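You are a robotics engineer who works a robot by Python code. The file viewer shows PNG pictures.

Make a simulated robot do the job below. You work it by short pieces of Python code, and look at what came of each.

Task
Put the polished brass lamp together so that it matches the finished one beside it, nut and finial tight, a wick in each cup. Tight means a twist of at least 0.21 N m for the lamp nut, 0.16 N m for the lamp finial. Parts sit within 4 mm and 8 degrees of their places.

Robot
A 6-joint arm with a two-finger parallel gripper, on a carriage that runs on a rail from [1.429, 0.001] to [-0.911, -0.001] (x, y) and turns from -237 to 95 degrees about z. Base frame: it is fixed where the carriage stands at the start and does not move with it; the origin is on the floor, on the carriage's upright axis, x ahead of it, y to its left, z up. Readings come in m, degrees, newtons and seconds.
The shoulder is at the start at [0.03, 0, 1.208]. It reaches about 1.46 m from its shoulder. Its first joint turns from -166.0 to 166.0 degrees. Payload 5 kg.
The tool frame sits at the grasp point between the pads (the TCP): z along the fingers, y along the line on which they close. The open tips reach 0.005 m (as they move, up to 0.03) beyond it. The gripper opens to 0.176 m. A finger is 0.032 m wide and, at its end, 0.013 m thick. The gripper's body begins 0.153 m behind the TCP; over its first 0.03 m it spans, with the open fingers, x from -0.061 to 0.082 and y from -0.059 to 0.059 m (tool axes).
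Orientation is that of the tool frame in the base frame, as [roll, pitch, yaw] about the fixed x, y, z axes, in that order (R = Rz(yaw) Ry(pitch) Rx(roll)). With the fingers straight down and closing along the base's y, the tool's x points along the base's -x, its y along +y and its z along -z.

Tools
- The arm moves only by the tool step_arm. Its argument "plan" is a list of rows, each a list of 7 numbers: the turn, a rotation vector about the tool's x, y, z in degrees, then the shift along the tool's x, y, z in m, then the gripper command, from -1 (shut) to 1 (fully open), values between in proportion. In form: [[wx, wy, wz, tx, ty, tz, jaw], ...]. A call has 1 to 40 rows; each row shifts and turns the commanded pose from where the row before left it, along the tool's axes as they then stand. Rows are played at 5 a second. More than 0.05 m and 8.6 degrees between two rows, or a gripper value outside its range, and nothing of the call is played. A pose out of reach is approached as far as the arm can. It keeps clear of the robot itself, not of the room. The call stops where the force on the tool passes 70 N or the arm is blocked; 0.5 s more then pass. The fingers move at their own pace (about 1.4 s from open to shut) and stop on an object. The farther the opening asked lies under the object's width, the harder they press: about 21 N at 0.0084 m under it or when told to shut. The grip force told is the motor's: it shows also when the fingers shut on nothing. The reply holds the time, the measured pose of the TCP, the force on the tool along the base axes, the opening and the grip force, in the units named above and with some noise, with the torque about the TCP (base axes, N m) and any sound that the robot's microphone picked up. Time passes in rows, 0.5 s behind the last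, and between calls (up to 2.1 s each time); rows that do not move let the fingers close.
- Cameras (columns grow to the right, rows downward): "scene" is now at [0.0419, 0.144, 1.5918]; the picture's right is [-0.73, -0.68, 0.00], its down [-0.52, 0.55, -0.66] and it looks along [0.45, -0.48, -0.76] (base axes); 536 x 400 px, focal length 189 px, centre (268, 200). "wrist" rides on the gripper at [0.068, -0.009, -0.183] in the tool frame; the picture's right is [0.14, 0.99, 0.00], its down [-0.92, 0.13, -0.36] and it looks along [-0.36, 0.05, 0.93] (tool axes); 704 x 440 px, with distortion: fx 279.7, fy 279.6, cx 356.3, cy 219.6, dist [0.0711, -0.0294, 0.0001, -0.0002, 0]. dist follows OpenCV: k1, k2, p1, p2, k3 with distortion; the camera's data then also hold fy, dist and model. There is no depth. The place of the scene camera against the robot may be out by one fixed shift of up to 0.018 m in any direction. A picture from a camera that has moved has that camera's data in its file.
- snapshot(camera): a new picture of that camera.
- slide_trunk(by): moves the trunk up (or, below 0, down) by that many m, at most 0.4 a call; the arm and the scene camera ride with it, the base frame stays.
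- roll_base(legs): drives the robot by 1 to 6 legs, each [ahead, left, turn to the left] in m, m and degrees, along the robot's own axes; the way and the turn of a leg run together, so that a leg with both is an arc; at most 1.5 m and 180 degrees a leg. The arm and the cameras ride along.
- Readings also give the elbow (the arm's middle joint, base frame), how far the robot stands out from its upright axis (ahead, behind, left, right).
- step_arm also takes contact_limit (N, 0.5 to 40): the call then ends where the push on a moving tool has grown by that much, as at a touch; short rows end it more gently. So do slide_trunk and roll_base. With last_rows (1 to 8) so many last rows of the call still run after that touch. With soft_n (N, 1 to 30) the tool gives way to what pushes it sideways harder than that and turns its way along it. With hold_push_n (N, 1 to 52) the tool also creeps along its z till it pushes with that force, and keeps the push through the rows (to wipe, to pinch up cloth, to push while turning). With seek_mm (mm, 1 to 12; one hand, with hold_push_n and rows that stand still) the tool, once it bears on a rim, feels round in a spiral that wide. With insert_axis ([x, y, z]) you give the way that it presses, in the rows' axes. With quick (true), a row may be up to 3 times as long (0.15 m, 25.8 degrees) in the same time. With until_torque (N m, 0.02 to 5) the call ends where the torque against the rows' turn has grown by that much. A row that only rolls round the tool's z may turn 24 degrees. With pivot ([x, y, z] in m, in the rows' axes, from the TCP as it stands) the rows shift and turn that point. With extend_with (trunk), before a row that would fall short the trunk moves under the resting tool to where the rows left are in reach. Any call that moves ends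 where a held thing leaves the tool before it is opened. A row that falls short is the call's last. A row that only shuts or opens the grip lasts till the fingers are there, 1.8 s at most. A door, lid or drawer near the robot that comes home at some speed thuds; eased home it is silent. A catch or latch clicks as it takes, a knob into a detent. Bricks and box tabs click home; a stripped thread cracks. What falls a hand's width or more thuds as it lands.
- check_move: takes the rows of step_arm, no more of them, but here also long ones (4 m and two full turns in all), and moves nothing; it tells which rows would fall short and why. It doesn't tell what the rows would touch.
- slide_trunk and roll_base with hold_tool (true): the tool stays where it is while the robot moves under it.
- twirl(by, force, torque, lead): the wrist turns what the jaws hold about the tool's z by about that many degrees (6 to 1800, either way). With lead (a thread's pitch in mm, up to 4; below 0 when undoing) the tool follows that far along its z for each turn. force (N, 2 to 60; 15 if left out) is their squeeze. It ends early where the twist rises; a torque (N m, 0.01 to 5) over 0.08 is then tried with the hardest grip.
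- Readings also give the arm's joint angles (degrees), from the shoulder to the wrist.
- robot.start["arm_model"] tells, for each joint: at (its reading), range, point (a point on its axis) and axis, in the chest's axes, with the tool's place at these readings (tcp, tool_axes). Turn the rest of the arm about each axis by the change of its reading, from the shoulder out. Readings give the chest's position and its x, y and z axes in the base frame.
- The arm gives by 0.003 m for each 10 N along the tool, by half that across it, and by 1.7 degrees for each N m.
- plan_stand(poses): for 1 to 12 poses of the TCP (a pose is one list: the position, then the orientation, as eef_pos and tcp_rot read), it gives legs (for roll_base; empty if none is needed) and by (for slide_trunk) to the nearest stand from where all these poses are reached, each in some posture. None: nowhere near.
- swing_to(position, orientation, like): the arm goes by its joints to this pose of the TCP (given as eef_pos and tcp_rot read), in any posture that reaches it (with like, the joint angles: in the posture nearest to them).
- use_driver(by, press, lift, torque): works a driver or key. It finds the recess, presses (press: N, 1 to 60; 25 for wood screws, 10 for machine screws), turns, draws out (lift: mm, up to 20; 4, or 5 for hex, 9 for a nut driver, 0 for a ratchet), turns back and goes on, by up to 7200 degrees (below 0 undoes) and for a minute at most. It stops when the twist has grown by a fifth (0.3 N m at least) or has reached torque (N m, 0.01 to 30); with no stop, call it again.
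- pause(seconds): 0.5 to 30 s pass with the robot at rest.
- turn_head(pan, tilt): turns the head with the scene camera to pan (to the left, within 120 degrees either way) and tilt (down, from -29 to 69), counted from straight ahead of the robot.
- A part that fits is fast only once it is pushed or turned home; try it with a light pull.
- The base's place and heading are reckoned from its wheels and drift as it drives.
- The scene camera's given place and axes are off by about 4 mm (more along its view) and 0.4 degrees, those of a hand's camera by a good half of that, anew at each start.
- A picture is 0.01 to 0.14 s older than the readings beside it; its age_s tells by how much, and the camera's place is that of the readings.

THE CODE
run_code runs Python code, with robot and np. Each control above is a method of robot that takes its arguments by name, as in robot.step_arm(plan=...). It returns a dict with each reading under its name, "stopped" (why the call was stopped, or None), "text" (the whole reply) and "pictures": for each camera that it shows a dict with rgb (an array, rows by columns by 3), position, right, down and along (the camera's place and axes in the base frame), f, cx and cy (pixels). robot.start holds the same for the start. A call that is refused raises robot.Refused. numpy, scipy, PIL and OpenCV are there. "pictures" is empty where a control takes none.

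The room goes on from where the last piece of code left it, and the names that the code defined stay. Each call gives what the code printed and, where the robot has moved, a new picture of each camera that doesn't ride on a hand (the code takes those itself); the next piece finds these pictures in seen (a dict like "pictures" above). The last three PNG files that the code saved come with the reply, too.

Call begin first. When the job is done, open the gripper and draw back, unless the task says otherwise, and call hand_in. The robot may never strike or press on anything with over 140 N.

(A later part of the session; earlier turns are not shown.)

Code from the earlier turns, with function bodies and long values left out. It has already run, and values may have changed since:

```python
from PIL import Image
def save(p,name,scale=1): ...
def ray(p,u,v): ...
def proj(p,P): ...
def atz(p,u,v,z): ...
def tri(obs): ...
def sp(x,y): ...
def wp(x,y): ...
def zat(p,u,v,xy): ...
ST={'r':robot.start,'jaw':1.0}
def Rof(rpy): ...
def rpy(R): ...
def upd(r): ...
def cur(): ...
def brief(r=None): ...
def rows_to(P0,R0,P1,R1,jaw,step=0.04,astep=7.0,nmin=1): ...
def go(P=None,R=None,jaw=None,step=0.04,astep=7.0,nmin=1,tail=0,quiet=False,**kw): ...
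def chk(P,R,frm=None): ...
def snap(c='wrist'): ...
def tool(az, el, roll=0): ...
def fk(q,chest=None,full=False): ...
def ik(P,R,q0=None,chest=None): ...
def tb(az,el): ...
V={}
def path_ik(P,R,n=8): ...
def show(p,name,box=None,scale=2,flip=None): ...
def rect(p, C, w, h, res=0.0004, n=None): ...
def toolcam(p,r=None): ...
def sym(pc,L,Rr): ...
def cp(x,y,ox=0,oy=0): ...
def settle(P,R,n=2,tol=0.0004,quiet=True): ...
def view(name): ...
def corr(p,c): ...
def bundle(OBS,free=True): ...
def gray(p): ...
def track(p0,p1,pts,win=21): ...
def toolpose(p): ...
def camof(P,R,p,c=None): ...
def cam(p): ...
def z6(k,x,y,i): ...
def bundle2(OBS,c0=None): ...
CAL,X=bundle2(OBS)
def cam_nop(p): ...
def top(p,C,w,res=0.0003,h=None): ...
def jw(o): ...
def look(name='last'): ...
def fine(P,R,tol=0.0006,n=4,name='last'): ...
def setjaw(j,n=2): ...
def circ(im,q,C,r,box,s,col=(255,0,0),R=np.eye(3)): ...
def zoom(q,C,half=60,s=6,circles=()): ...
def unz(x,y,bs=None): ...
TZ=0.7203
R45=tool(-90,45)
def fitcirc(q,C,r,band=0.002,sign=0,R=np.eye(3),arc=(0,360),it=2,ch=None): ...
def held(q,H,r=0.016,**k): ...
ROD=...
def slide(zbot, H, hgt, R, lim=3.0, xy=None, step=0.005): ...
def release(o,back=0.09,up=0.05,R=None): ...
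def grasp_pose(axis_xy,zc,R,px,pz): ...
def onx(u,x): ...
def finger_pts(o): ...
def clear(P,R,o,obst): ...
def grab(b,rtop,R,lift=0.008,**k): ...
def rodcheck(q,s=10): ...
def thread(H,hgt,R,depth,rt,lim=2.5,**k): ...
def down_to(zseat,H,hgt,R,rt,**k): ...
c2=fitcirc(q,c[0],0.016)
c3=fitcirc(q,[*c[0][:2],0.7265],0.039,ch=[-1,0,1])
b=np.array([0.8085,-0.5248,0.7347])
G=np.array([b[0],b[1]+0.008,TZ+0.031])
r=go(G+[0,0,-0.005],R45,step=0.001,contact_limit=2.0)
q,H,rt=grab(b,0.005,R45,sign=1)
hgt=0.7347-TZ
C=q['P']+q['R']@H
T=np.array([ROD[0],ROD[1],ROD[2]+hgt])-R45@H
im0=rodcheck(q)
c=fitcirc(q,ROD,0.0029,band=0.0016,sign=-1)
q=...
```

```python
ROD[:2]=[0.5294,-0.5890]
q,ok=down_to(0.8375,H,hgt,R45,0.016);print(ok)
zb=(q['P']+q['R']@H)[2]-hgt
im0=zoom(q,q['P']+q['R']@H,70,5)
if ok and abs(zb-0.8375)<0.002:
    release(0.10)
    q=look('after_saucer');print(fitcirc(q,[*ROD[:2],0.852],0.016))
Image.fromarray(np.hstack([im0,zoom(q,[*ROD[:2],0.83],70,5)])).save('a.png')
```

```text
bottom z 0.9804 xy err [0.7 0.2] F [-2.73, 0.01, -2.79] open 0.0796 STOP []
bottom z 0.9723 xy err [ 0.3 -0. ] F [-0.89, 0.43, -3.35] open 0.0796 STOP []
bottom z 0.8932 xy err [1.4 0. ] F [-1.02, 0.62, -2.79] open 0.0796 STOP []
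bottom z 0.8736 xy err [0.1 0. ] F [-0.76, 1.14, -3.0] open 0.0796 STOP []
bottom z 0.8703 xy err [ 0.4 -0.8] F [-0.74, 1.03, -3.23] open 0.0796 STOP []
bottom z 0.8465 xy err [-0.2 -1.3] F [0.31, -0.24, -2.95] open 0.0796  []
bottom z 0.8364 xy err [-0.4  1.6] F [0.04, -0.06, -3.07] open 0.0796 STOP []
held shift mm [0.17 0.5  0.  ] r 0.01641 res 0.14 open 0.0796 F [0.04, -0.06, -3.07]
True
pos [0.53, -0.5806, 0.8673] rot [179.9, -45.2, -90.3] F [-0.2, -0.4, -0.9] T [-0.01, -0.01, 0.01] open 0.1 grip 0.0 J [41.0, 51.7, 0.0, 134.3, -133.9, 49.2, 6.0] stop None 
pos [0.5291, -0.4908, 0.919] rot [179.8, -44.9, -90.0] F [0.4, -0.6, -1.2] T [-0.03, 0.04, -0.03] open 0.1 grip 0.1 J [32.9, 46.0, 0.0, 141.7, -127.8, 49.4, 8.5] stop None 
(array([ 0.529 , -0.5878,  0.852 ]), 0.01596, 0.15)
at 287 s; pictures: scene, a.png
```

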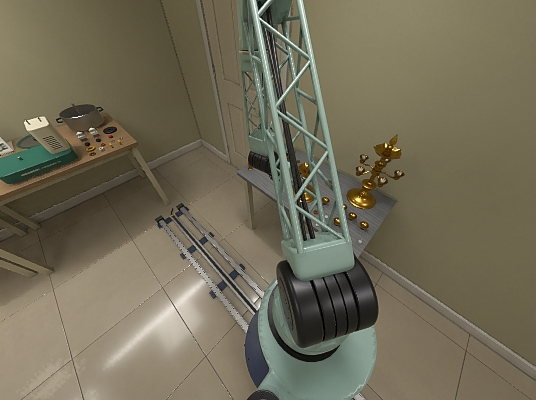

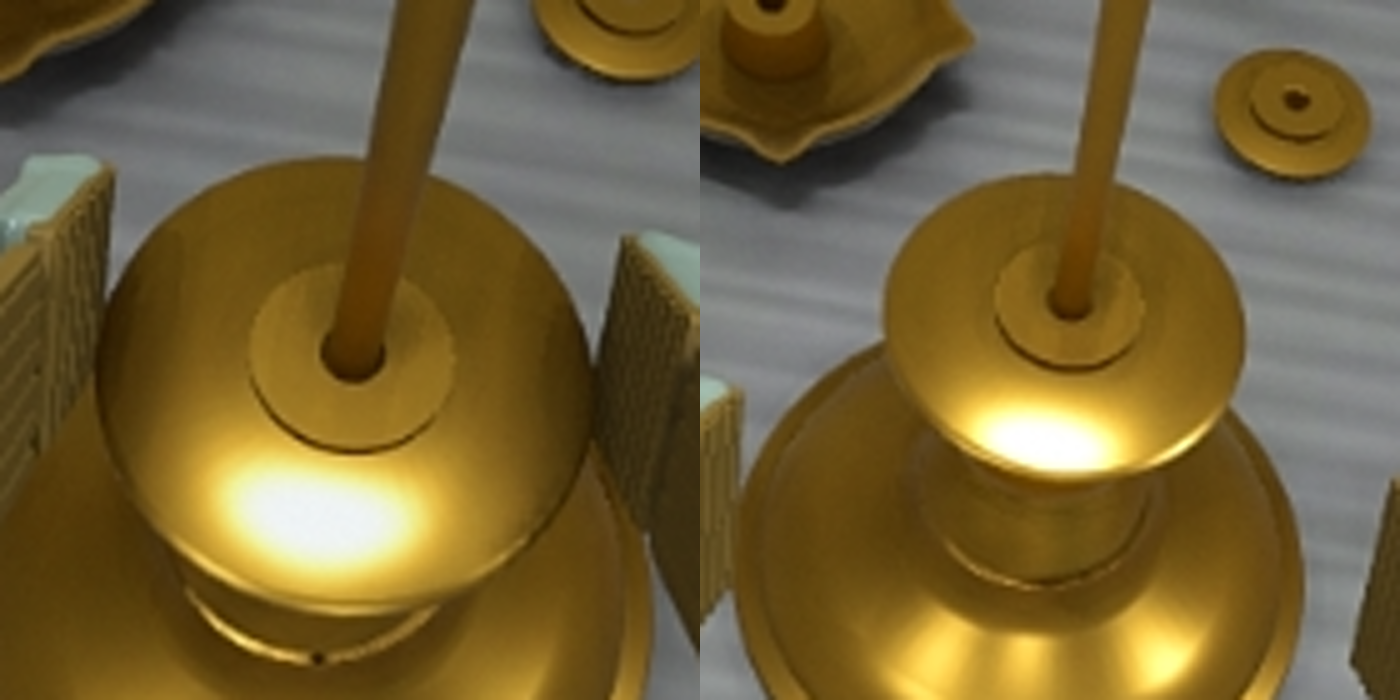

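```python
b=X['spoolT'].copy()
go([0.672,-0.50,0.90],R45,jaw=jw(0.046),quiet=True)
G=grasp_pose(b[:2],0.7885,R45,0.0,0.013)
go(G+[0,0,0.04],R45,step=0.02);q=look()
c=fitcirc(q,b,0.005,sign=1);c2=fitcirc(q,c[0],0.016,ch=[-1,0,1]);print(c,c2)
assert np.linalg.norm(c[0]-b)<0.0025
b=(b+c[0])/2;G=grasp_pose(b[:2],0.7885,R45,0.0,0.013)
r=go(G,R45,step=0.004,contact_limit=3)
q=fine(G,R45,tol=0.0008,n=3)
c=fitcirc(q,b,0.005,sign=1);print(c,'in tool',q['R'].T@(c[0]-q['P']))
Image.fromarray(zoom(q,b,90,6,[(c[0],0.005),(c[0],0.016),([*c[0][:2],TZ+0.002],0.016)])).save('a.png')
```

```text
pos [0.6719, -0.6166, 0.8353] rot [-179.8, -45.2, -89.6] F [-1.1, -0.3, 0.5] T [0.04, 0.0, 0.05] open 0.0464 grip 0.0 J [35.7, 56.0, 0.0, 117.2, -119.4, 41.4, -8.2] stop None 
(array([ 0.6721, -0.6225,  0.7905]), 0.00496, 0.07) (array([ 0.6722, -0.6221,  0.7905]), 0.01631, 0.08)
pos [0.6734, -0.6113, 0.7966] rot [-179.8, -45.2, -90.1] F [-0.2, 0.1, -0.5] T [-0.03, 0.05, 0.0] open 0.0464 grip 0.1 J [35.2, 59.6, 0.0, 116.1, -120.8, 42.8, -5.1] stop None 
fine err mm [0.  0.4 0.4] deg 0.29 tries 1
(array([ 0.6714, -0.6221,  0.7905]), 0.00504, 0.01) in tool [0.0011 0.0008 0.0118]
at 295 s; pictures: scene, a.png
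```

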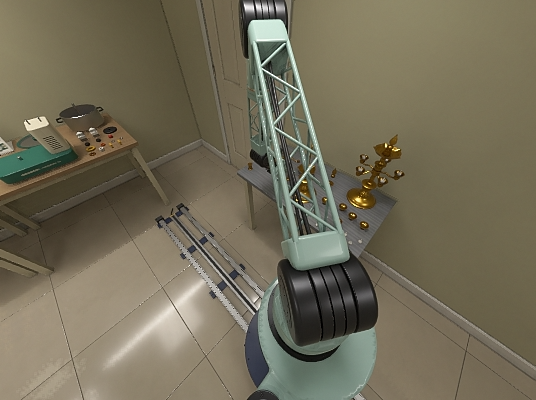

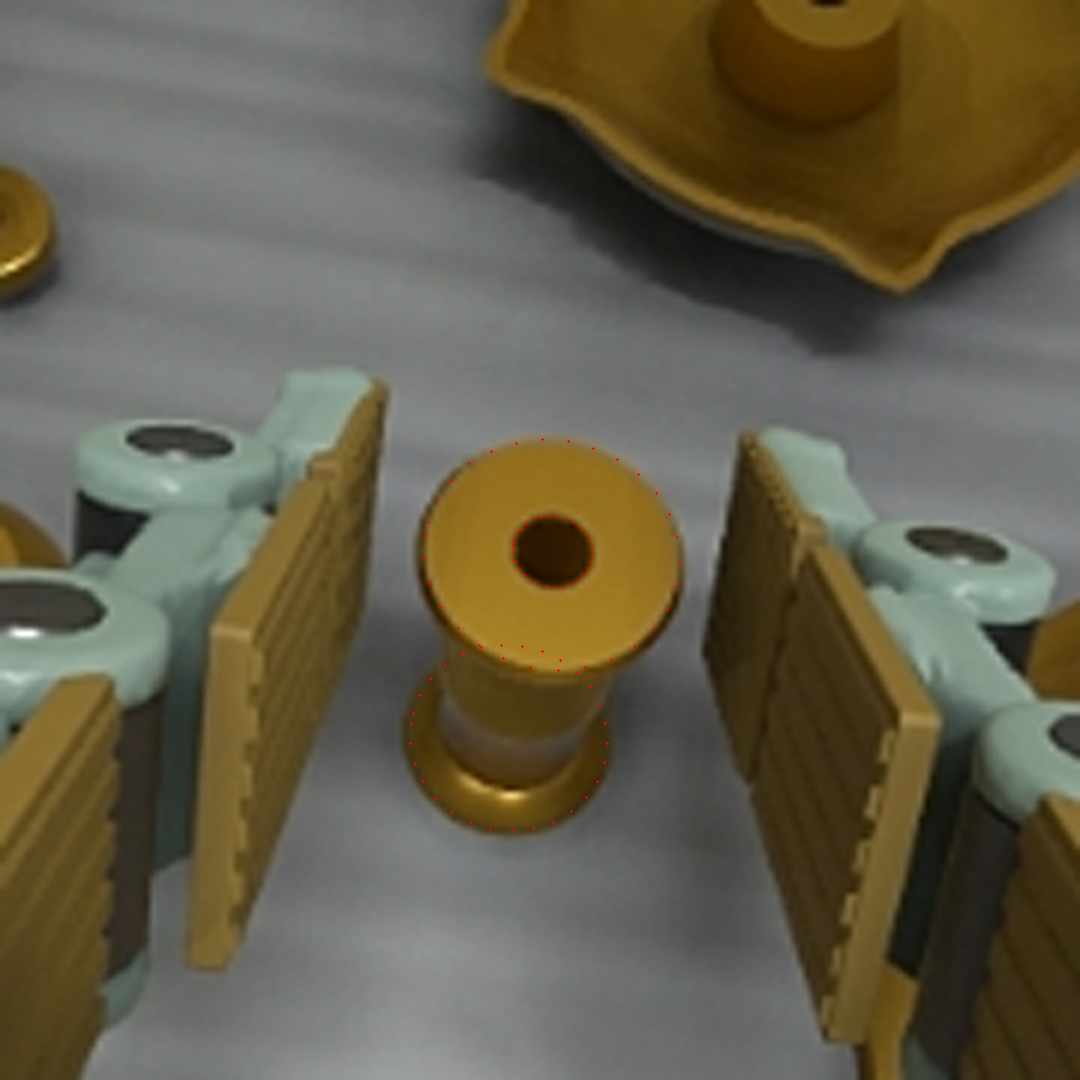

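```python
hgt=0.7905-TZ
cb0=fitcirc(q,[*c[0][:2],TZ+0.002],0.0163,ch=[-1,0,1],arc=(0,180));print('foot before',cb0,(cb0[0]-c[0])*1e3)
q,H,rt=grab(b,0.005,R45,sign=1)
go([0.68,-0.56,0.92],R45,step=0.02,quiet=True)
go([0.66,-0.52,1.17],R45,step=0.025,quiet=True)
T=np.array([ROD[0],ROD[1],ROD[2]+hgt])-R45@H
go(T+[0,0.075,0.0],R45,step=0.02)
q=look('pre');c=held(q,H,rt,sign=1);C=c[0]
cb=fitcirc(q,C-[0,0,hgt-0.002],0.0163,ch=[-1,0,1],arc=(0,180));print('foot',cb,(cb[0]-C)*1e3)
Image.fromarray(np.hstack([rodcheck(q),zoom(q,C-[0,0,0.03],50,6,[(C,0.016),(C-[0,0,hgt-.002],0.0163)])])).save('a.png')
```

```text
foot before (array([ 0.6716, -0.6224,  0.7223]), 0.01677, 0.07) [  0.1821  -0.2796 -68.1697]
pos [0.6717, -0.6127, 0.7987] rot [179.8, -44.8, -90.3] F [-0.7, -0.1, 0.1] T [0.01, -0.06, -0.01] open 0.0322 grip 20.4 J [35.3, 59.5, 0.0, 115.6, -119.5, 42.2, -6.4] stop None 
(array([ 0.671 , -0.622 ,  0.7905]), 0.00503, 0.06) H [0.001  0.0006 0.0121]
held shift mm [ 0.05 -0.02  0.  ] r 0.00508 res 0.06 open 0.0322 F [-0.1, -0.29, -2.01]
pos [0.5325, -0.5048, 1.1627] rot [180.0, -44.8, -89.9] F [0.0, -0.6, -2.2] T [0.02, 0.06, -0.04] open 0.0322 grip 20.3 J [34.4, 18.8, 0.0, 136.7, -96.1, 36.2, -35.7] stop None 
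held shift mm [ 0.09 -0.04  0.  ] r 0.00506 res 0.07 open 0.0322 F [-0.04, 0.28, -2.37]
foot (array([ 0.531 , -0.5145,  1.0875]), 0.01693, 0.2) [ -0.1314   0.38   -68.2   ]
rod seen (array([ 0.5294, -0.5889,  1.0852]), 0.00256, 0.11) [0.  0.1 0. ]
at 305 s; pictures: scene, a.png
```

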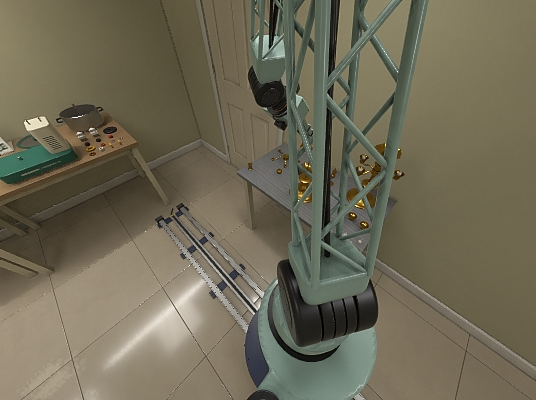

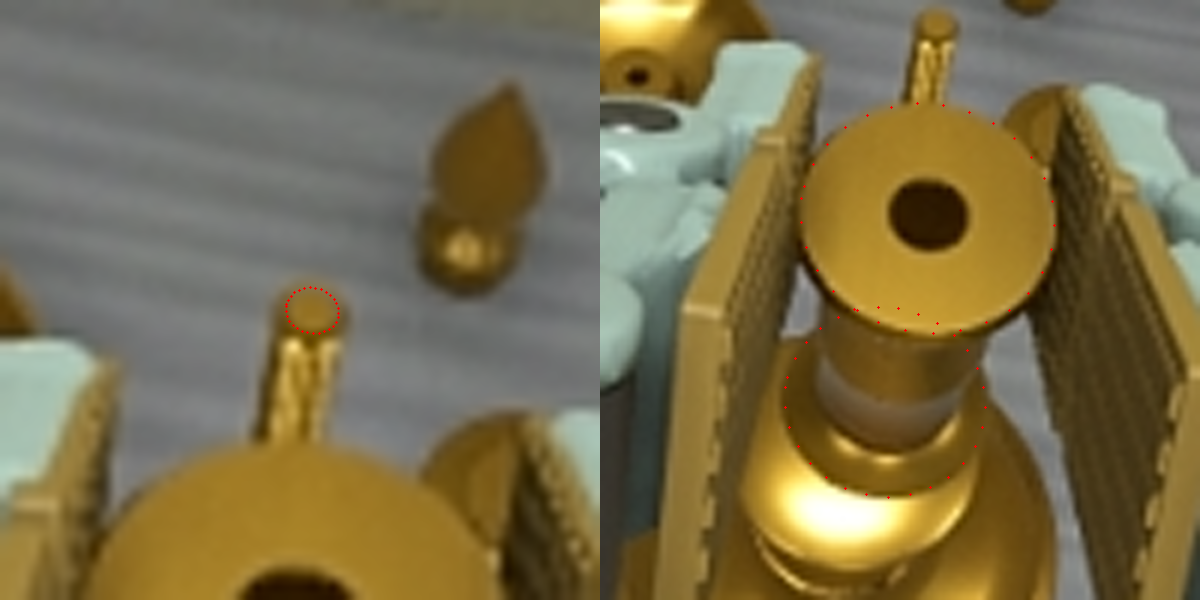

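```python
q,st=thread(H,hgt,R45,0.03,rt,lim=3.0,sign=1)
C=q['P']+q['R']@H
Image.fromarray(zoom(q,C-[0,0,0.03],60,7,[(C,0.016),(C-[0,0,hgt-.002],0.0163)])).save('a.png')
```

```text
fine err mm [ 0.8 -0.4  0.5] deg 0.2 tries 3
bottom z 1.0537 xy err [ 0.2 -1.4] F [0.07, -0.24, -2.49] open 0.0322  []
held shift mm [ 0.1  -0.05  0.  ] r 0.00502 res 0.07 open 0.0322 F [0.07, -0.24, -2.49]
at 316 s; pictures: scene, a.png
```

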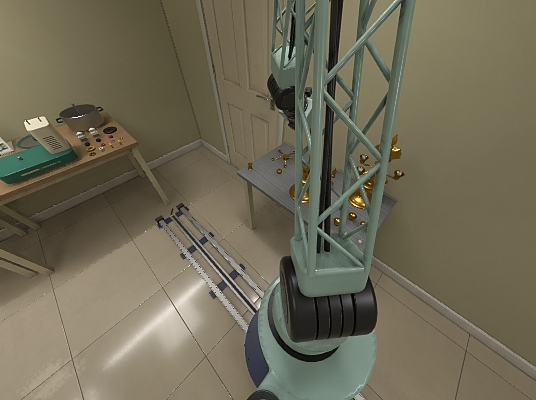

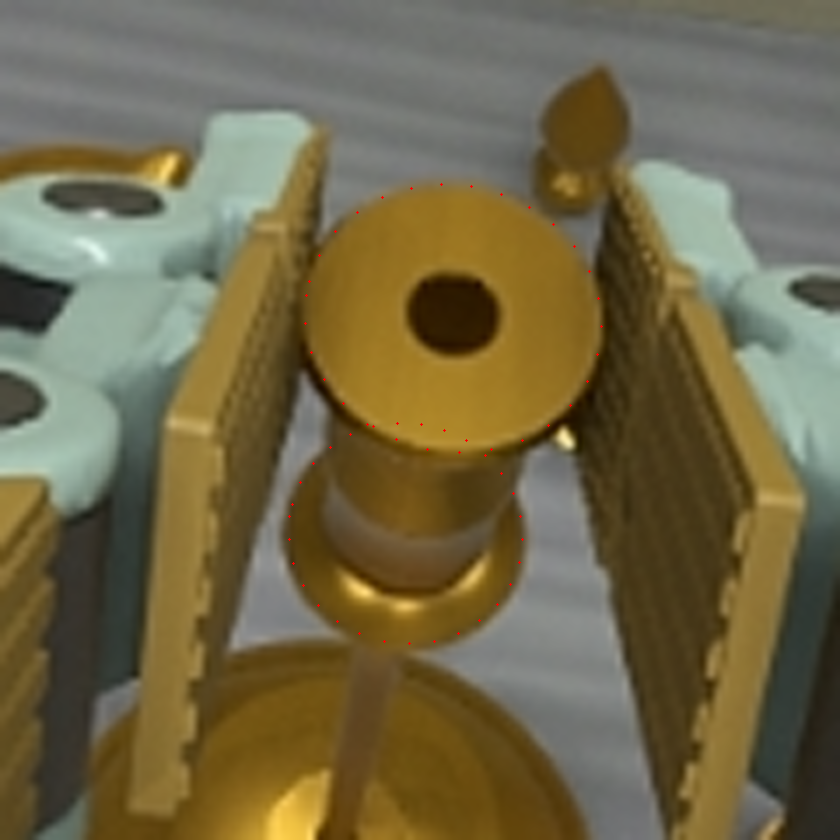

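```python
q,ok=down_to(0.8515,H,hgt,R45,0.016);print(ok)
zb=(q['P']+q['R']@H)[2]-hgt
im0=zoom(q,q['P']+q['R']@H,70,5)
if ok and abs(zb-0.8515)<0.002:
    release(0.052)
    q=look('after_spoolT');print(fitcirc(q,[*ROD[:2],0.9217],0.016))
Image.fromarray(np.hstack([im0,zoom(q,[*ROD[:2],0.87],70,5)])).save('a.png')
ims=[top(cam(V[k]),[0.8299,-0.7793,0.741],0.24,0.0004) for k in('a2','a5')]
Image.fromarray(np.hstack(ims)).save('b.png')
```

```text
bottom z 0.9701 xy err [0.6 0.3] F [0.09, 0.17, -1.91] open 0.0322  []
bottom z 0.8829 xy err [-0.9 -0.3] F [0.6, 0.28, -1.91] open 0.0322  []
bottom z 0.8597 xy err [ 0.2 -0.7] F [-0.34, 0.36, -2.35] open 0.0322  []
bottom z 0.8518 xy err [ 0.9 -0.2] F [-0.38, 0.05, -2.54] open 0.0322 STOP []
held shift mm [0.09 0.23 0.  ] r 0.01611 res 0.07 open 0.0322 F [-0.38, 0.05, -2.54]
True
pos [0.531, -0.5797, 0.9293] rot [179.7, -45.3, -89.7] F [0.0, 0.1, 0.9] T [-0.03, 0.0, -0.03] open 0.0515 grip 0.0 J [41.0, 45.1, 0.0, 135.4, -130.3, 45.5, 0.1] stop None 
pos [0.5311, -0.4901, 0.9795] rot [179.7, -45.3, -89.6] F [0.9, -0.3, 0.1] T [0.03, 0.04, -0.01] open 0.0515 grip 0.2 J [32.6, 38.9, 0.0, 142.2, -122.6, 45.9, 1.0] stop None 
(array([ 0.5297, -0.588 ,  0.9217]), 0.01596, 0.13)
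at 335 s; pictures: scene, a.png, b.png
```

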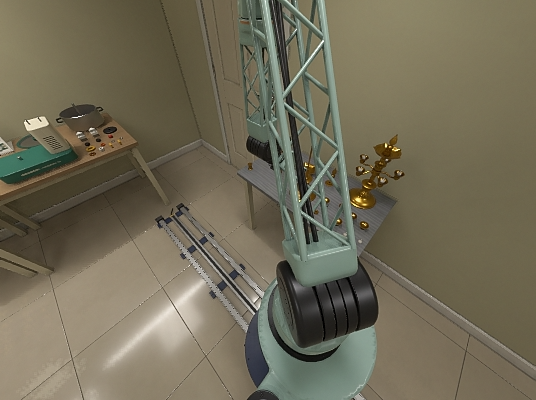

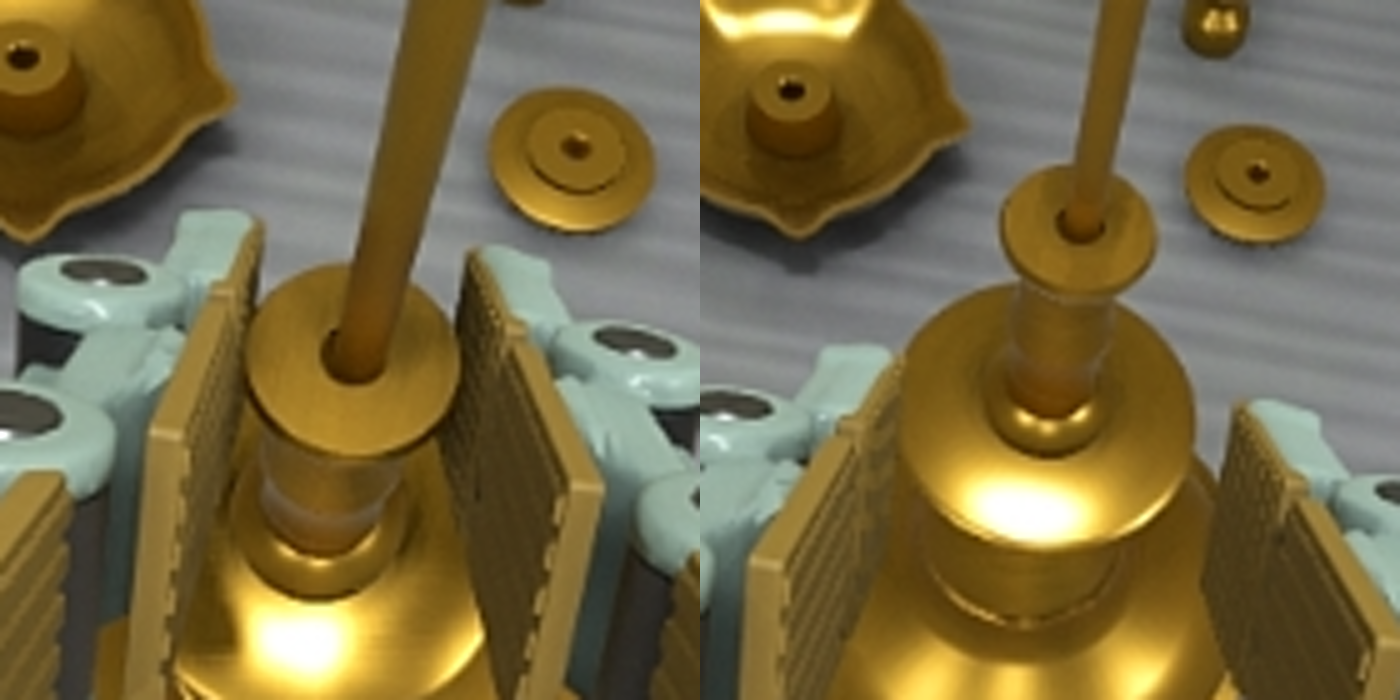

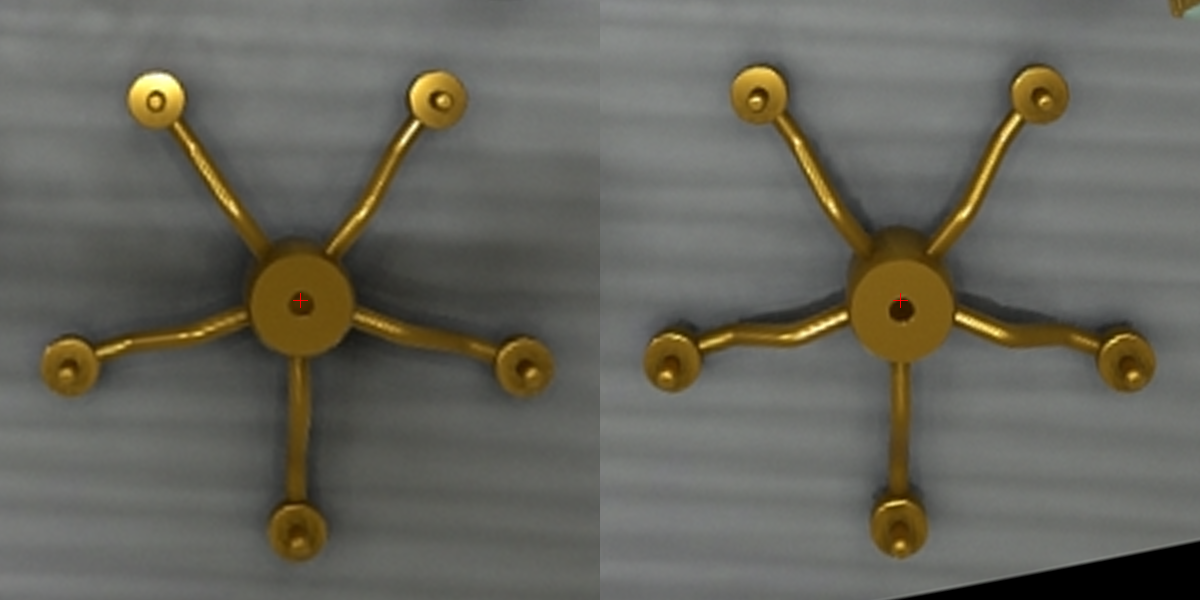

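```python
b=X['spider'].copy()
G=np.array([b[0],b[1]+0.0122,0.7665])
print(ik(G,R45))
go([0.75,-0.52,0.98],R45,jaw=jw(0.052),quiet=True)
go(G+[0,0.03,0.12],R45,quiet=True)
go(G+[0,0,0.03],R45,step=0.02);q=look()
c=fitcirc(q,b,0.005,sign=1);c2=fitcirc(q,c[0],0.0208);print(c,c2)
Image.fromarray(zoom(q,b,110,5,[(c[0],0.005),(c2[0],c2[1])])).save('a.png')
```

```text
(array([ 37. ,  69.2,   0. ,  83. , -94.7,  34.5, -41.1]), 0.0)
pos [0.8305, -0.7688, 0.797] rot [-179.5, -45.1, -90.0] F [0.5, 0.3, 1.1] T [0.03, 0.0, 0.01] open 0.0515 grip 0.1 J [37.9, 66.9, 0.0, 84.1, -93.9, 34.1, -42.5] stop None 
(array([ 0.8294, -0.7782,  0.7472]), 0.00494, 0.09) (array([ 0.8294, -0.7784,  0.7472]), 0.02002, 0.13)
at 341 s; pictures: scene, a.png
```

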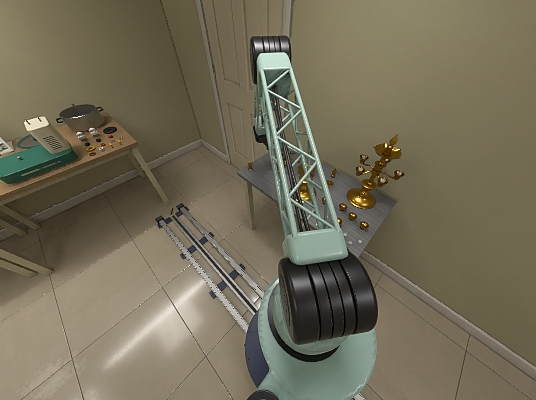

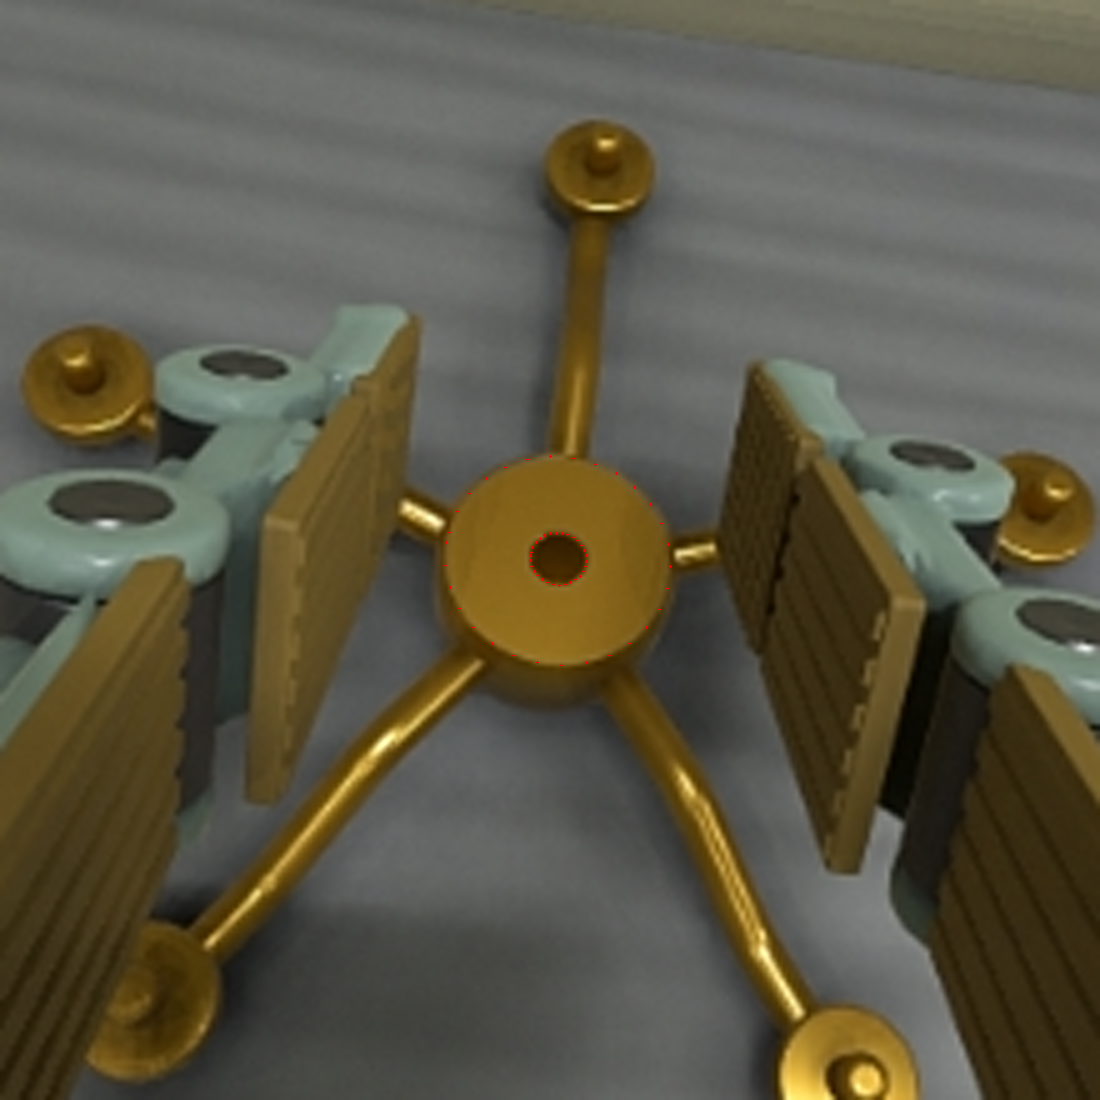

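```python
b=np.array([0.8296,-0.7787,0.7472]);G=np.array([b[0],b[1]+0.0115,0.7665])
go(G+[0,0,0.008],R45,step=0.005,quiet=True);q=fine(G+[0,0,0.007],R45,tol=0.0008,n=3)
r=go(G,R45,step=0.001,contact_limit=2.2)
q=look();print(q['P']-G,ST['r'].get('mean force'));c=fitcirc(q,b,0.005,sign=1);print(c,(c[0]-q['P'])*1e3)
Image.fromarray(zoom(q,b,70,7,[(c[0],0.005)])).save('a.png')
```

```text
fine err mm [-0.  -0.7 -0.4] deg 0.25 tries 3
pos [0.8298, -0.7677, 0.7672] rot [179.9, -45.0, -90.2] F [0.9, -0.6, -0.4] T [-0.07, -0.01, 0.0] open 0.0515 grip 0.0 J [37.8, 69.2, 0.0, 82.8, -94.3, 34.7, -41.4] stop None 
[ 0.0009 -0.0003  0.0006] [0.27, 0.15, -0.1]
(array([ 0.8308, -0.7784,  0.7472]), 0.005, 0.08) [  0.2755 -10.9086 -19.9205]
at 348 s; pictures: scene, a.png
```

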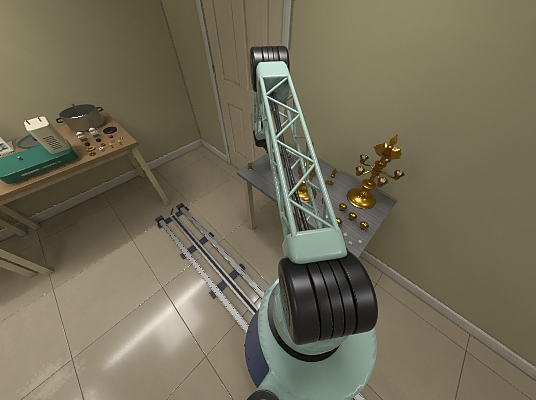

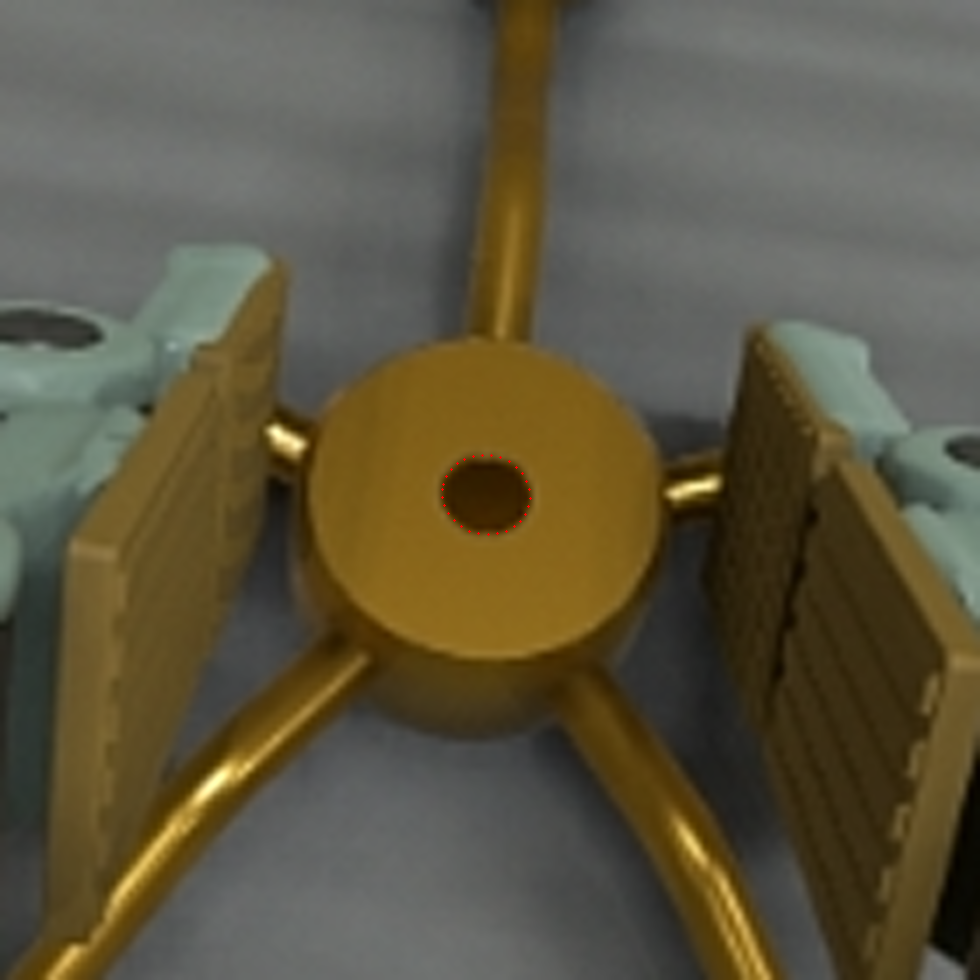

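```python
qa=q
q,H,rt=grab(b,0.005,R45,sign=1);hgt=0.7472-TZ
upd(robot.pause(seconds=3));q=look();held(q,H,rt,sign=1)
C=q['P']+q['R']@H
g0=V['g0c'];C0=g0['P']+g0['R']@H
Image.fromarray(np.hstack([zoom(g0,C0,150,2.4),zoom(q,C,150,2.4)])).save('a.png')
ends=[C0+np.array([0.096*np.cos(a),0.096*np.sin(a),-0.012]) for a in np.radians([54,126,270])]
u0=proj(g0,ends);print(u0,track(g0,q,u0,15)-u0)
```

```text
pos [0.8302, -0.7667, 0.7671] rot [-179.7, -45.1, -90.2] F [0.8, 0.1, 0.0] T [0.01, -0.03, -0.07] open 0.0439 grip 20.1 J [37.8, 69.1, 0.0, 83.0, -95.0, 34.5, -40.8] stop None 
(array([ 0.829 , -0.7782,  0.7472]), 0.00501, 0.07) H [-0.0065  0.0005  0.0218]
held shift mm [-0.05  0.1   0.  ] r 0.00505 res 0.07 open 0.0439 F [0.1, 0.21, -6.85]
held shift mm [-0.05  0.11  0.  ] r 0.00505 res 0.07 open 0.0439 F [-0.15, 0.19, -6.73]
[[263.7897 307.5743]
 [421.6203 325.0149]
 [364.3779 127.9266]] [[-2.3515  4.5347]
 [-0.2722 -0.0171]
 [ 0.0972 -0.6658]]
at 355 s; pictures: scene, a.png
```

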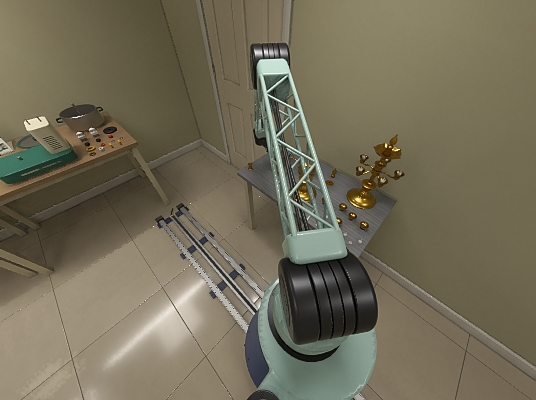

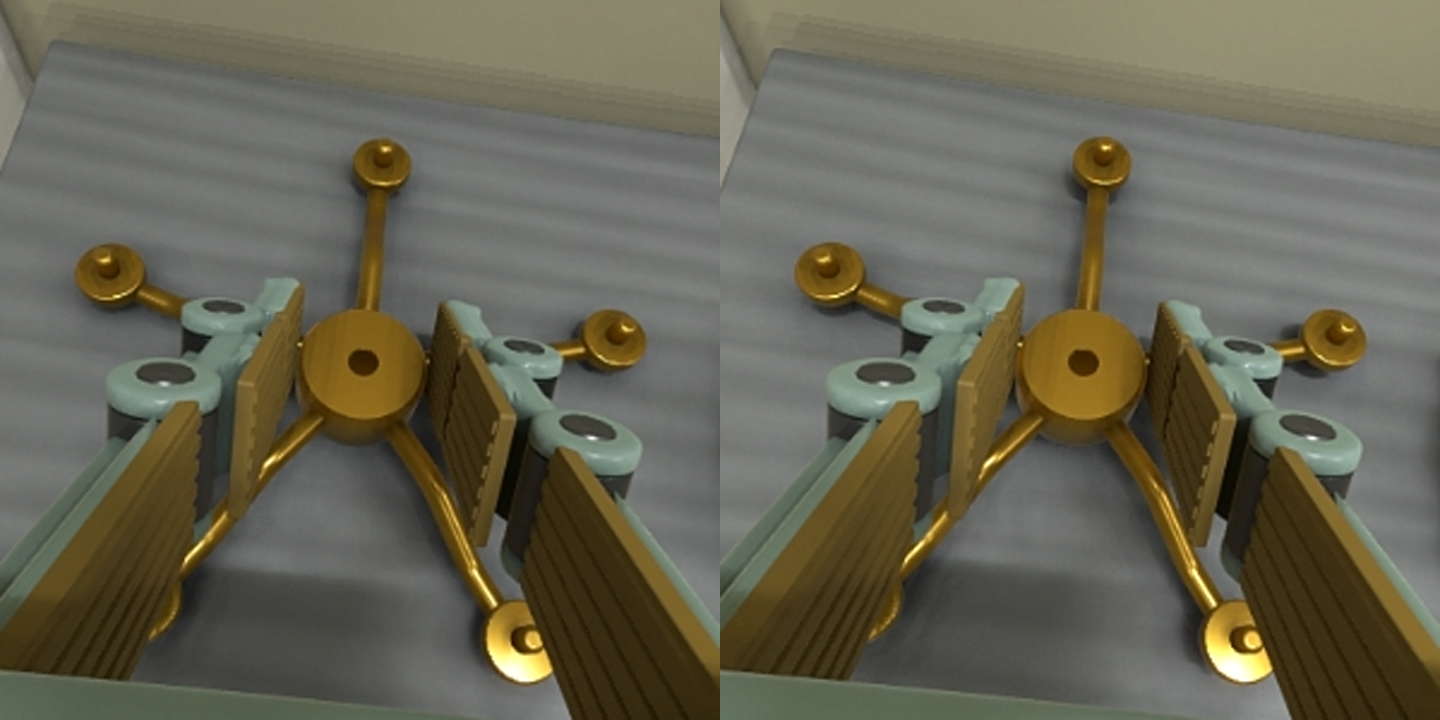

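```python
Rs=tool(-91.3,45)
go([0.83,-0.74,0.95],R45,step=0.02,quiet=True)
go([0.78,-0.58,1.16],Rs,step=0.02,quiet=True)
T=np.array([ROD[0],ROD[1],ROD[2]+hgt])-Rs@H
go(T+[0.025,0.065,0.02],Rs,step=0.02)
q=look('pre');c=held(q,H,rt,sign=1);C=c[0]
print(track(g0,q,u0,11)-u0)
Image.fromarray(np.hstack([rodcheck(q),zoom(q,C,150,2)])).save('a.png')
```

```text
pos [0.5556, -0.5139, 1.1525] rot [-179.9, -44.9, -91.4] F [-0.5, 0.1, -6.6] T [0.14, 0.07, -0.05] open 0.0439 grip 20.5 J [33.4, 21.4, 0.0, 133.8, -93.7, 37.2, -36.1] stop None 
held shift mm [-0.01  0.07  0.  ] r 0.00507 res 0.07 open 0.0439 F [0.09, 0.2, -6.72]
[[-186.8909  209.226 ]
 [   0.03      0.1309]
 [   0.053    -0.7104]]
rod seen (array([ 0.5298, -0.5883,  1.0852]), 0.00277, 0.09) [0.4 0.7 0. ]
at 364 s; pictures: scene, a.png
```

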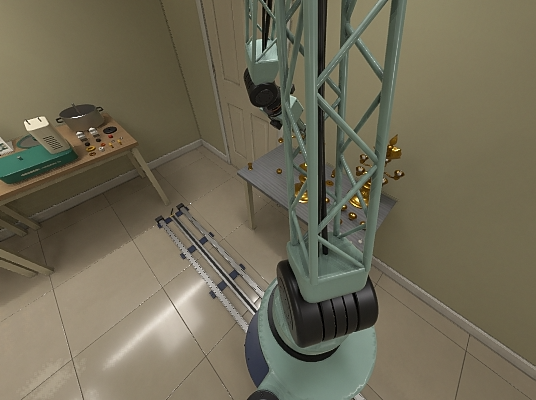

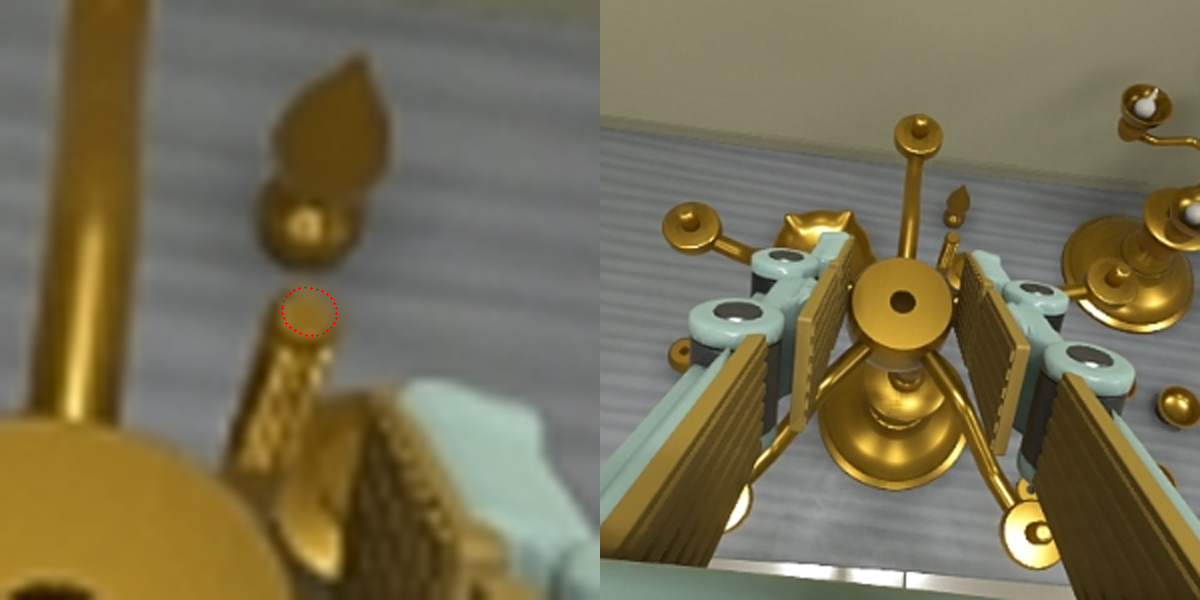

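```python
q,st=thread(H,hgt,Rs,0.032,rt,lim=3.0,sign=1)
zb=(q['P']+q['R']@H)[2]-hgt
im0=zoom(q,q['P']+q['R']@H,70,5)
if zb<ROD[2]-0.01:
    q,ok=down_to(0.9217,H,hgt,Rs,0.020);print(ok)
Image.fromarray(np.hstack([im0,zoom(q,q['P']+q['R']@H,140,2.5)])).save('a.png')
```

```text
fine err mm [ 0.5  0.4 -0.2] deg 0.1 tries 1
bottom z 1.0531 xy err [0.9 0.8] F [-0.84, -0.23, -6.94] open 0.0439  []
held shift mm [-0.23 -0.18  0.  ] r 0.00526 res 0.13 open 0.0439 F [-0.84, -0.23, -6.94]
bottom z 0.9672 xy err [ 0.3 -0.4] F [0.39, 2.15, -7.53] open 0.0439 STOP []
bottom z 0.9654 xy err [-1.1 -0.7] F [0.43, 1.12, -7.03] open 0.0439 STOP []
bottom z 0.9655 xy err [-0.9 -0.4] F [1.01, 2.3, -6.4] open 0.0439 STOP []
bottom z 0.9593 xy err [-0.2 -0.3] F [0.62, 2.69, -6.88] open 0.0439 STOP []
bottom z 0.9560 xy err [-1.3 -0.9] F [2.44, 1.71, -6.78] open 0.0439 STOP []
bottom z 0.9295 xy err [ 0.1 -0.2] F [0.13, -0.1, -7.07] open 0.0439  []
bottom z 0.9207 xy err [ 0.6 -0.5] F [-0.55, -0.06, -3.69] open 0.0439 STOP []
held shift mm [ 0.01 -0.    0.  ] r 0.02008 res 0.08 open 0.0439 F [-0.55, -0.06, -3.69]
True
at 389 s; pictures: scene, a.png
```

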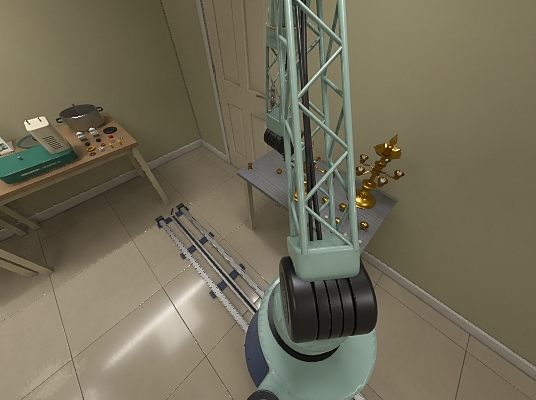

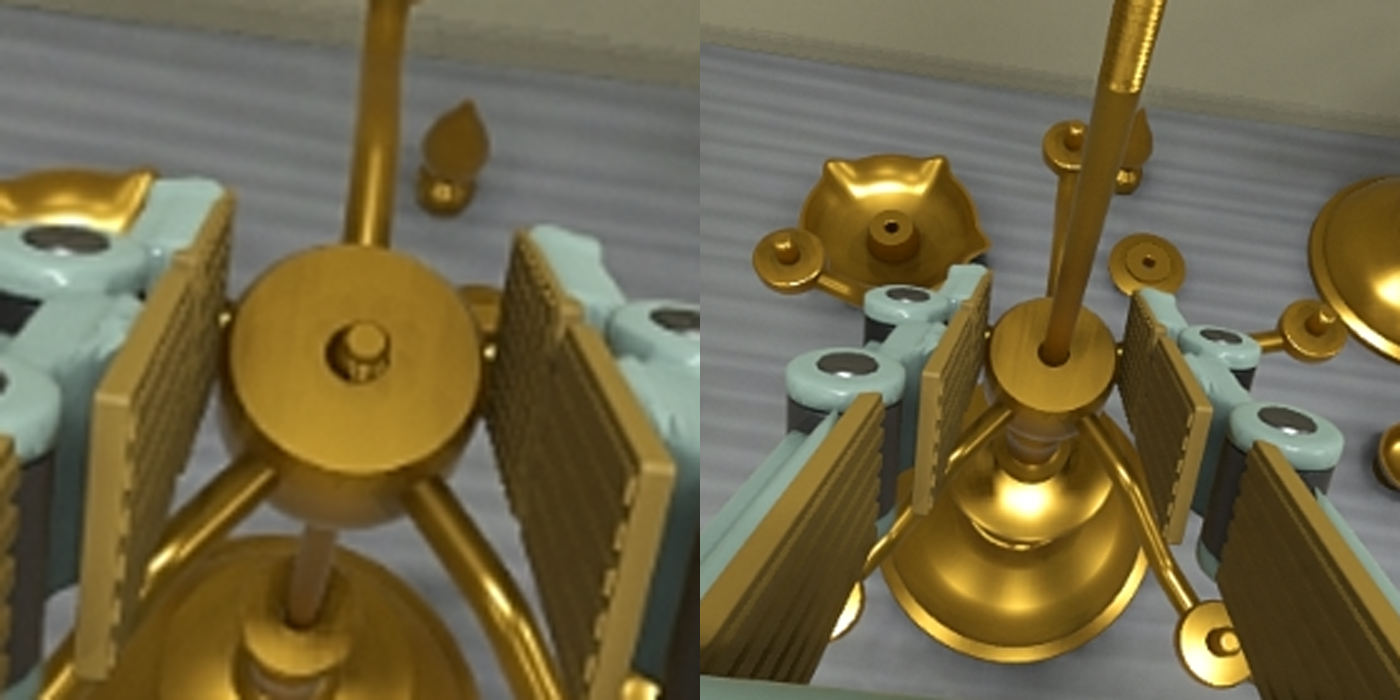

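```python
setjaw(jw(0.053),2);P,_=cur()
go(P+[0,0.003,0.03],Rs,step=0.005,contact_limit=3.5,quiet=True);print(ST['r']['stopped'])
go(P+[0,0.09,0.09],R45,step=0.02,quiet=True)
q=look('after_spider');print(fitcirc(q,[*ROD[:2],0.9485],0.020))
im0=top(q,[*ROD[:2],0.9365],0.26,0.0004)
b=X['ballS'].copy()
go([0.76,-0.51,1.04],R45,jaw=jw(0.052),quiet=True)
G=grasp_pose(b[:2],0.7351,R45,-0.0065,0.021);print(G)
go(G+[0,0,0.12],R45,quiet=True);go(G+[0,0,0.035],R45,step=0.02);q=look()
c=fitcirc(q,b,0.005,sign=1);c2=fitcirc(q,c[0],0.0135,band=0.003);print(c,c2)
Image.fromarray(np.hstack([im0,zoom(q,b,65,5,[(c[0],0.005),(c2[0],c2[1])])[:650]])).save('a.png')
```

```text
pos [0.5315, -0.5784, 0.9669] rot [180.0, -44.8, -91.2] F [0.4, 0.3, -0.2] T [0.01, -0.02, -0.02] open 0.0524 grip 0.1 J [40.7, 40.8, 0.0, 135.3, -125.5, 42.5, -4.3] stop None 
None
(array([ 0.5306, -0.5885,  0.9485]), 0.01992, 0.13)
[ 0.7593 -0.6147  0.7545]
pos [0.7602, -0.615, 0.79] rot [180.0, -45.1, -90.3] F [-0.7, -0.4, -0.4] T [-0.04, 0.04, -0.02] open 0.0524 grip 0.0 J [31.6, 61.9, 0.0, 105.3, -107.6, 39.8, -17.3] stop None 
(array([ 0.7588, -0.6238,  0.7499]), 0.00498, 0.07) (array([ 0.7588, -0.624 ,  0.7499]), 0.01328, 0.05)
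at 399 s; pictures: scene, a.png
```

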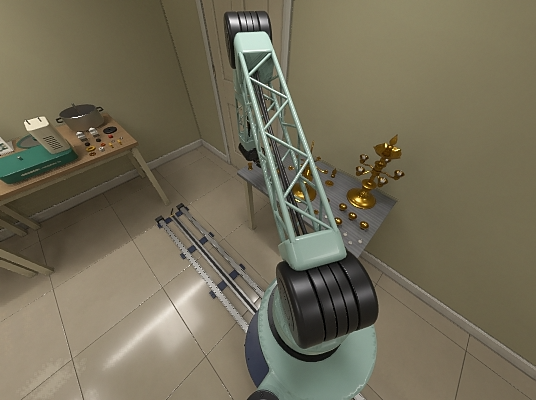

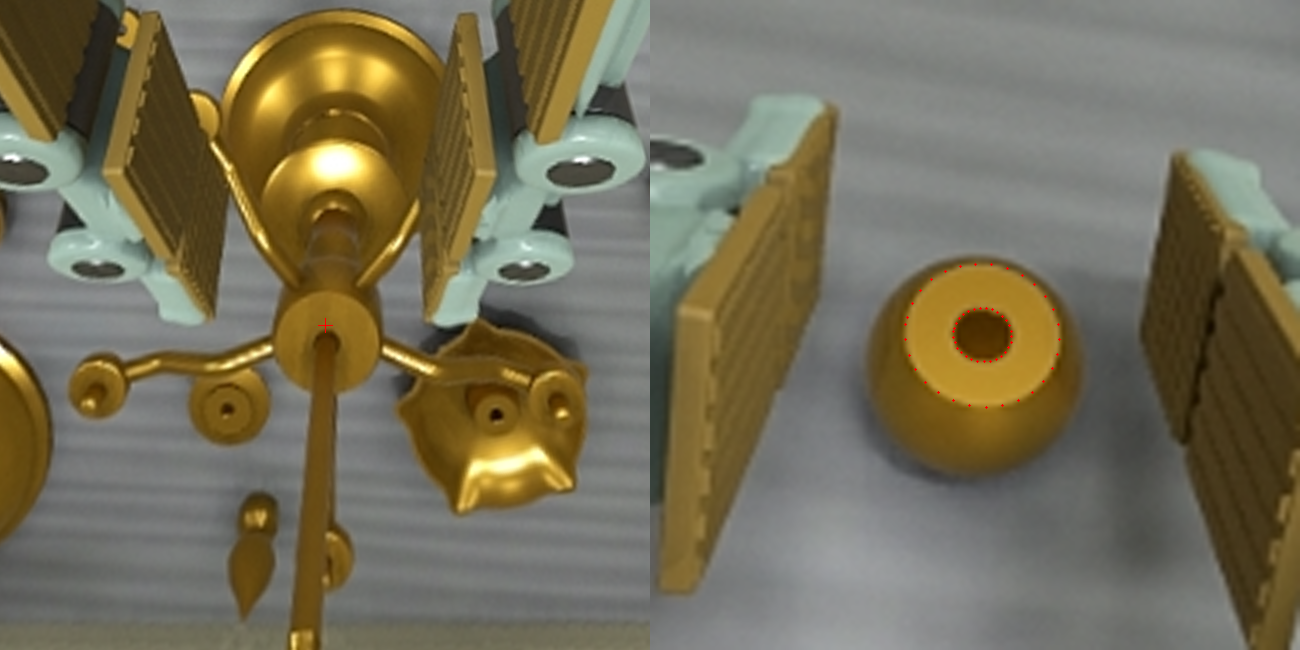

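```python
b=np.array([0.759,-0.6244,0.7499]);G=grasp_pose(b[:2],0.7351,R45,-0.0065,0.021)
go(G+[0,0,0.006],R45,step=0.005,quiet=True,contact_limit=3);q=fine(G+[0,0,0.005],R45,tol=0.0009,n=3)
r=go(G,R45,step=0.001,contact_limit=2.5)
q=look();c=fitcirc(q,b,0.005,sign=1);print(c,(c[0]-q['P'])*1e3)
assert abs(c[0][0]-q['P'][0])<0.003 and abs(c[0][1]-q['P'][1]+0.0102)<0.003
q,H,rt=grab(b,0.0133,R45);hgt=0.7499-TZ
go([0.77,-0.56,0.95],R45,step=0.02,quiet=True)
go([0.72,-0.52,1.14],R45,step=0.025,quiet=True)
T=np.array([ROD[0],ROD[1],ROD[2]+hgt])-R45@H
go(T+[0,0.065,0.005],R45,step=0.02)
q=look('pre');held(q,H,rt)
Image.fromarray(np.hstack([rodcheck(q),zoom(q,q['P']+q['R']@H,60,5)])).save('a.png')
```

```text
fine err mm [0.  0.3 0.9] deg 0.14 tries 2
pos [0.7597, -0.6141, 0.7537] rot [-179.8, -45.0, -90.4] F [0.9, -0.4, -0.7] T [-0.04, 0.02, 0.0] open 0.0524 grip 0.0 J [31.7, 64.7, 0.0, 104.4, -110.1, 40.2, -14.3] stop None 
(array([ 0.7594, -0.6249,  0.7499]), 0.00506, 0.06) [-0.1332 -9.9159 -5.3838]
pos [0.7598, -0.6141, 0.7539] rot [-180.0, -44.9, -90.4] F [0.5, -0.4, 0.0] T [-0.02, 0.06, 0.0] open 0.0393 grip 20.9 J [31.7, 64.7, 0.0, 104.4, -110.0, 40.2, -14.5] stop None 
(array([ 0.759 , -0.6249,  0.7499]), 0.01332, 0.07) H [0.0033 0.0005 0.0109]
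held shift mm [0.01 0.   0.  ] r 0.01332 res 0.07 open 0.0393 F [-0.06, -0.41, -2.45]
pos [0.5283, -0.5156, 1.1227] rot [-179.7, -44.8, -90.2] F [-0.6, 0.2, -1.8] T [0.0, -0.03, 0.04] open 0.0393 grip 20.6 J [35.7, 22.8, 0.0, 137.9, -104.5, 36.4, -26.7] stop None 
held shift mm [ 0.   -0.03  0.  ] r 0.01334 res 0.06 open 0.0393 F [0.15, 0.18, -2.17]
rod seen (array([ 0.5295, -0.5885,  1.0852]), 0.00289, 0.07) [0.1 0.5 0. ]
at 416 s; pictures: scene, a.png
```

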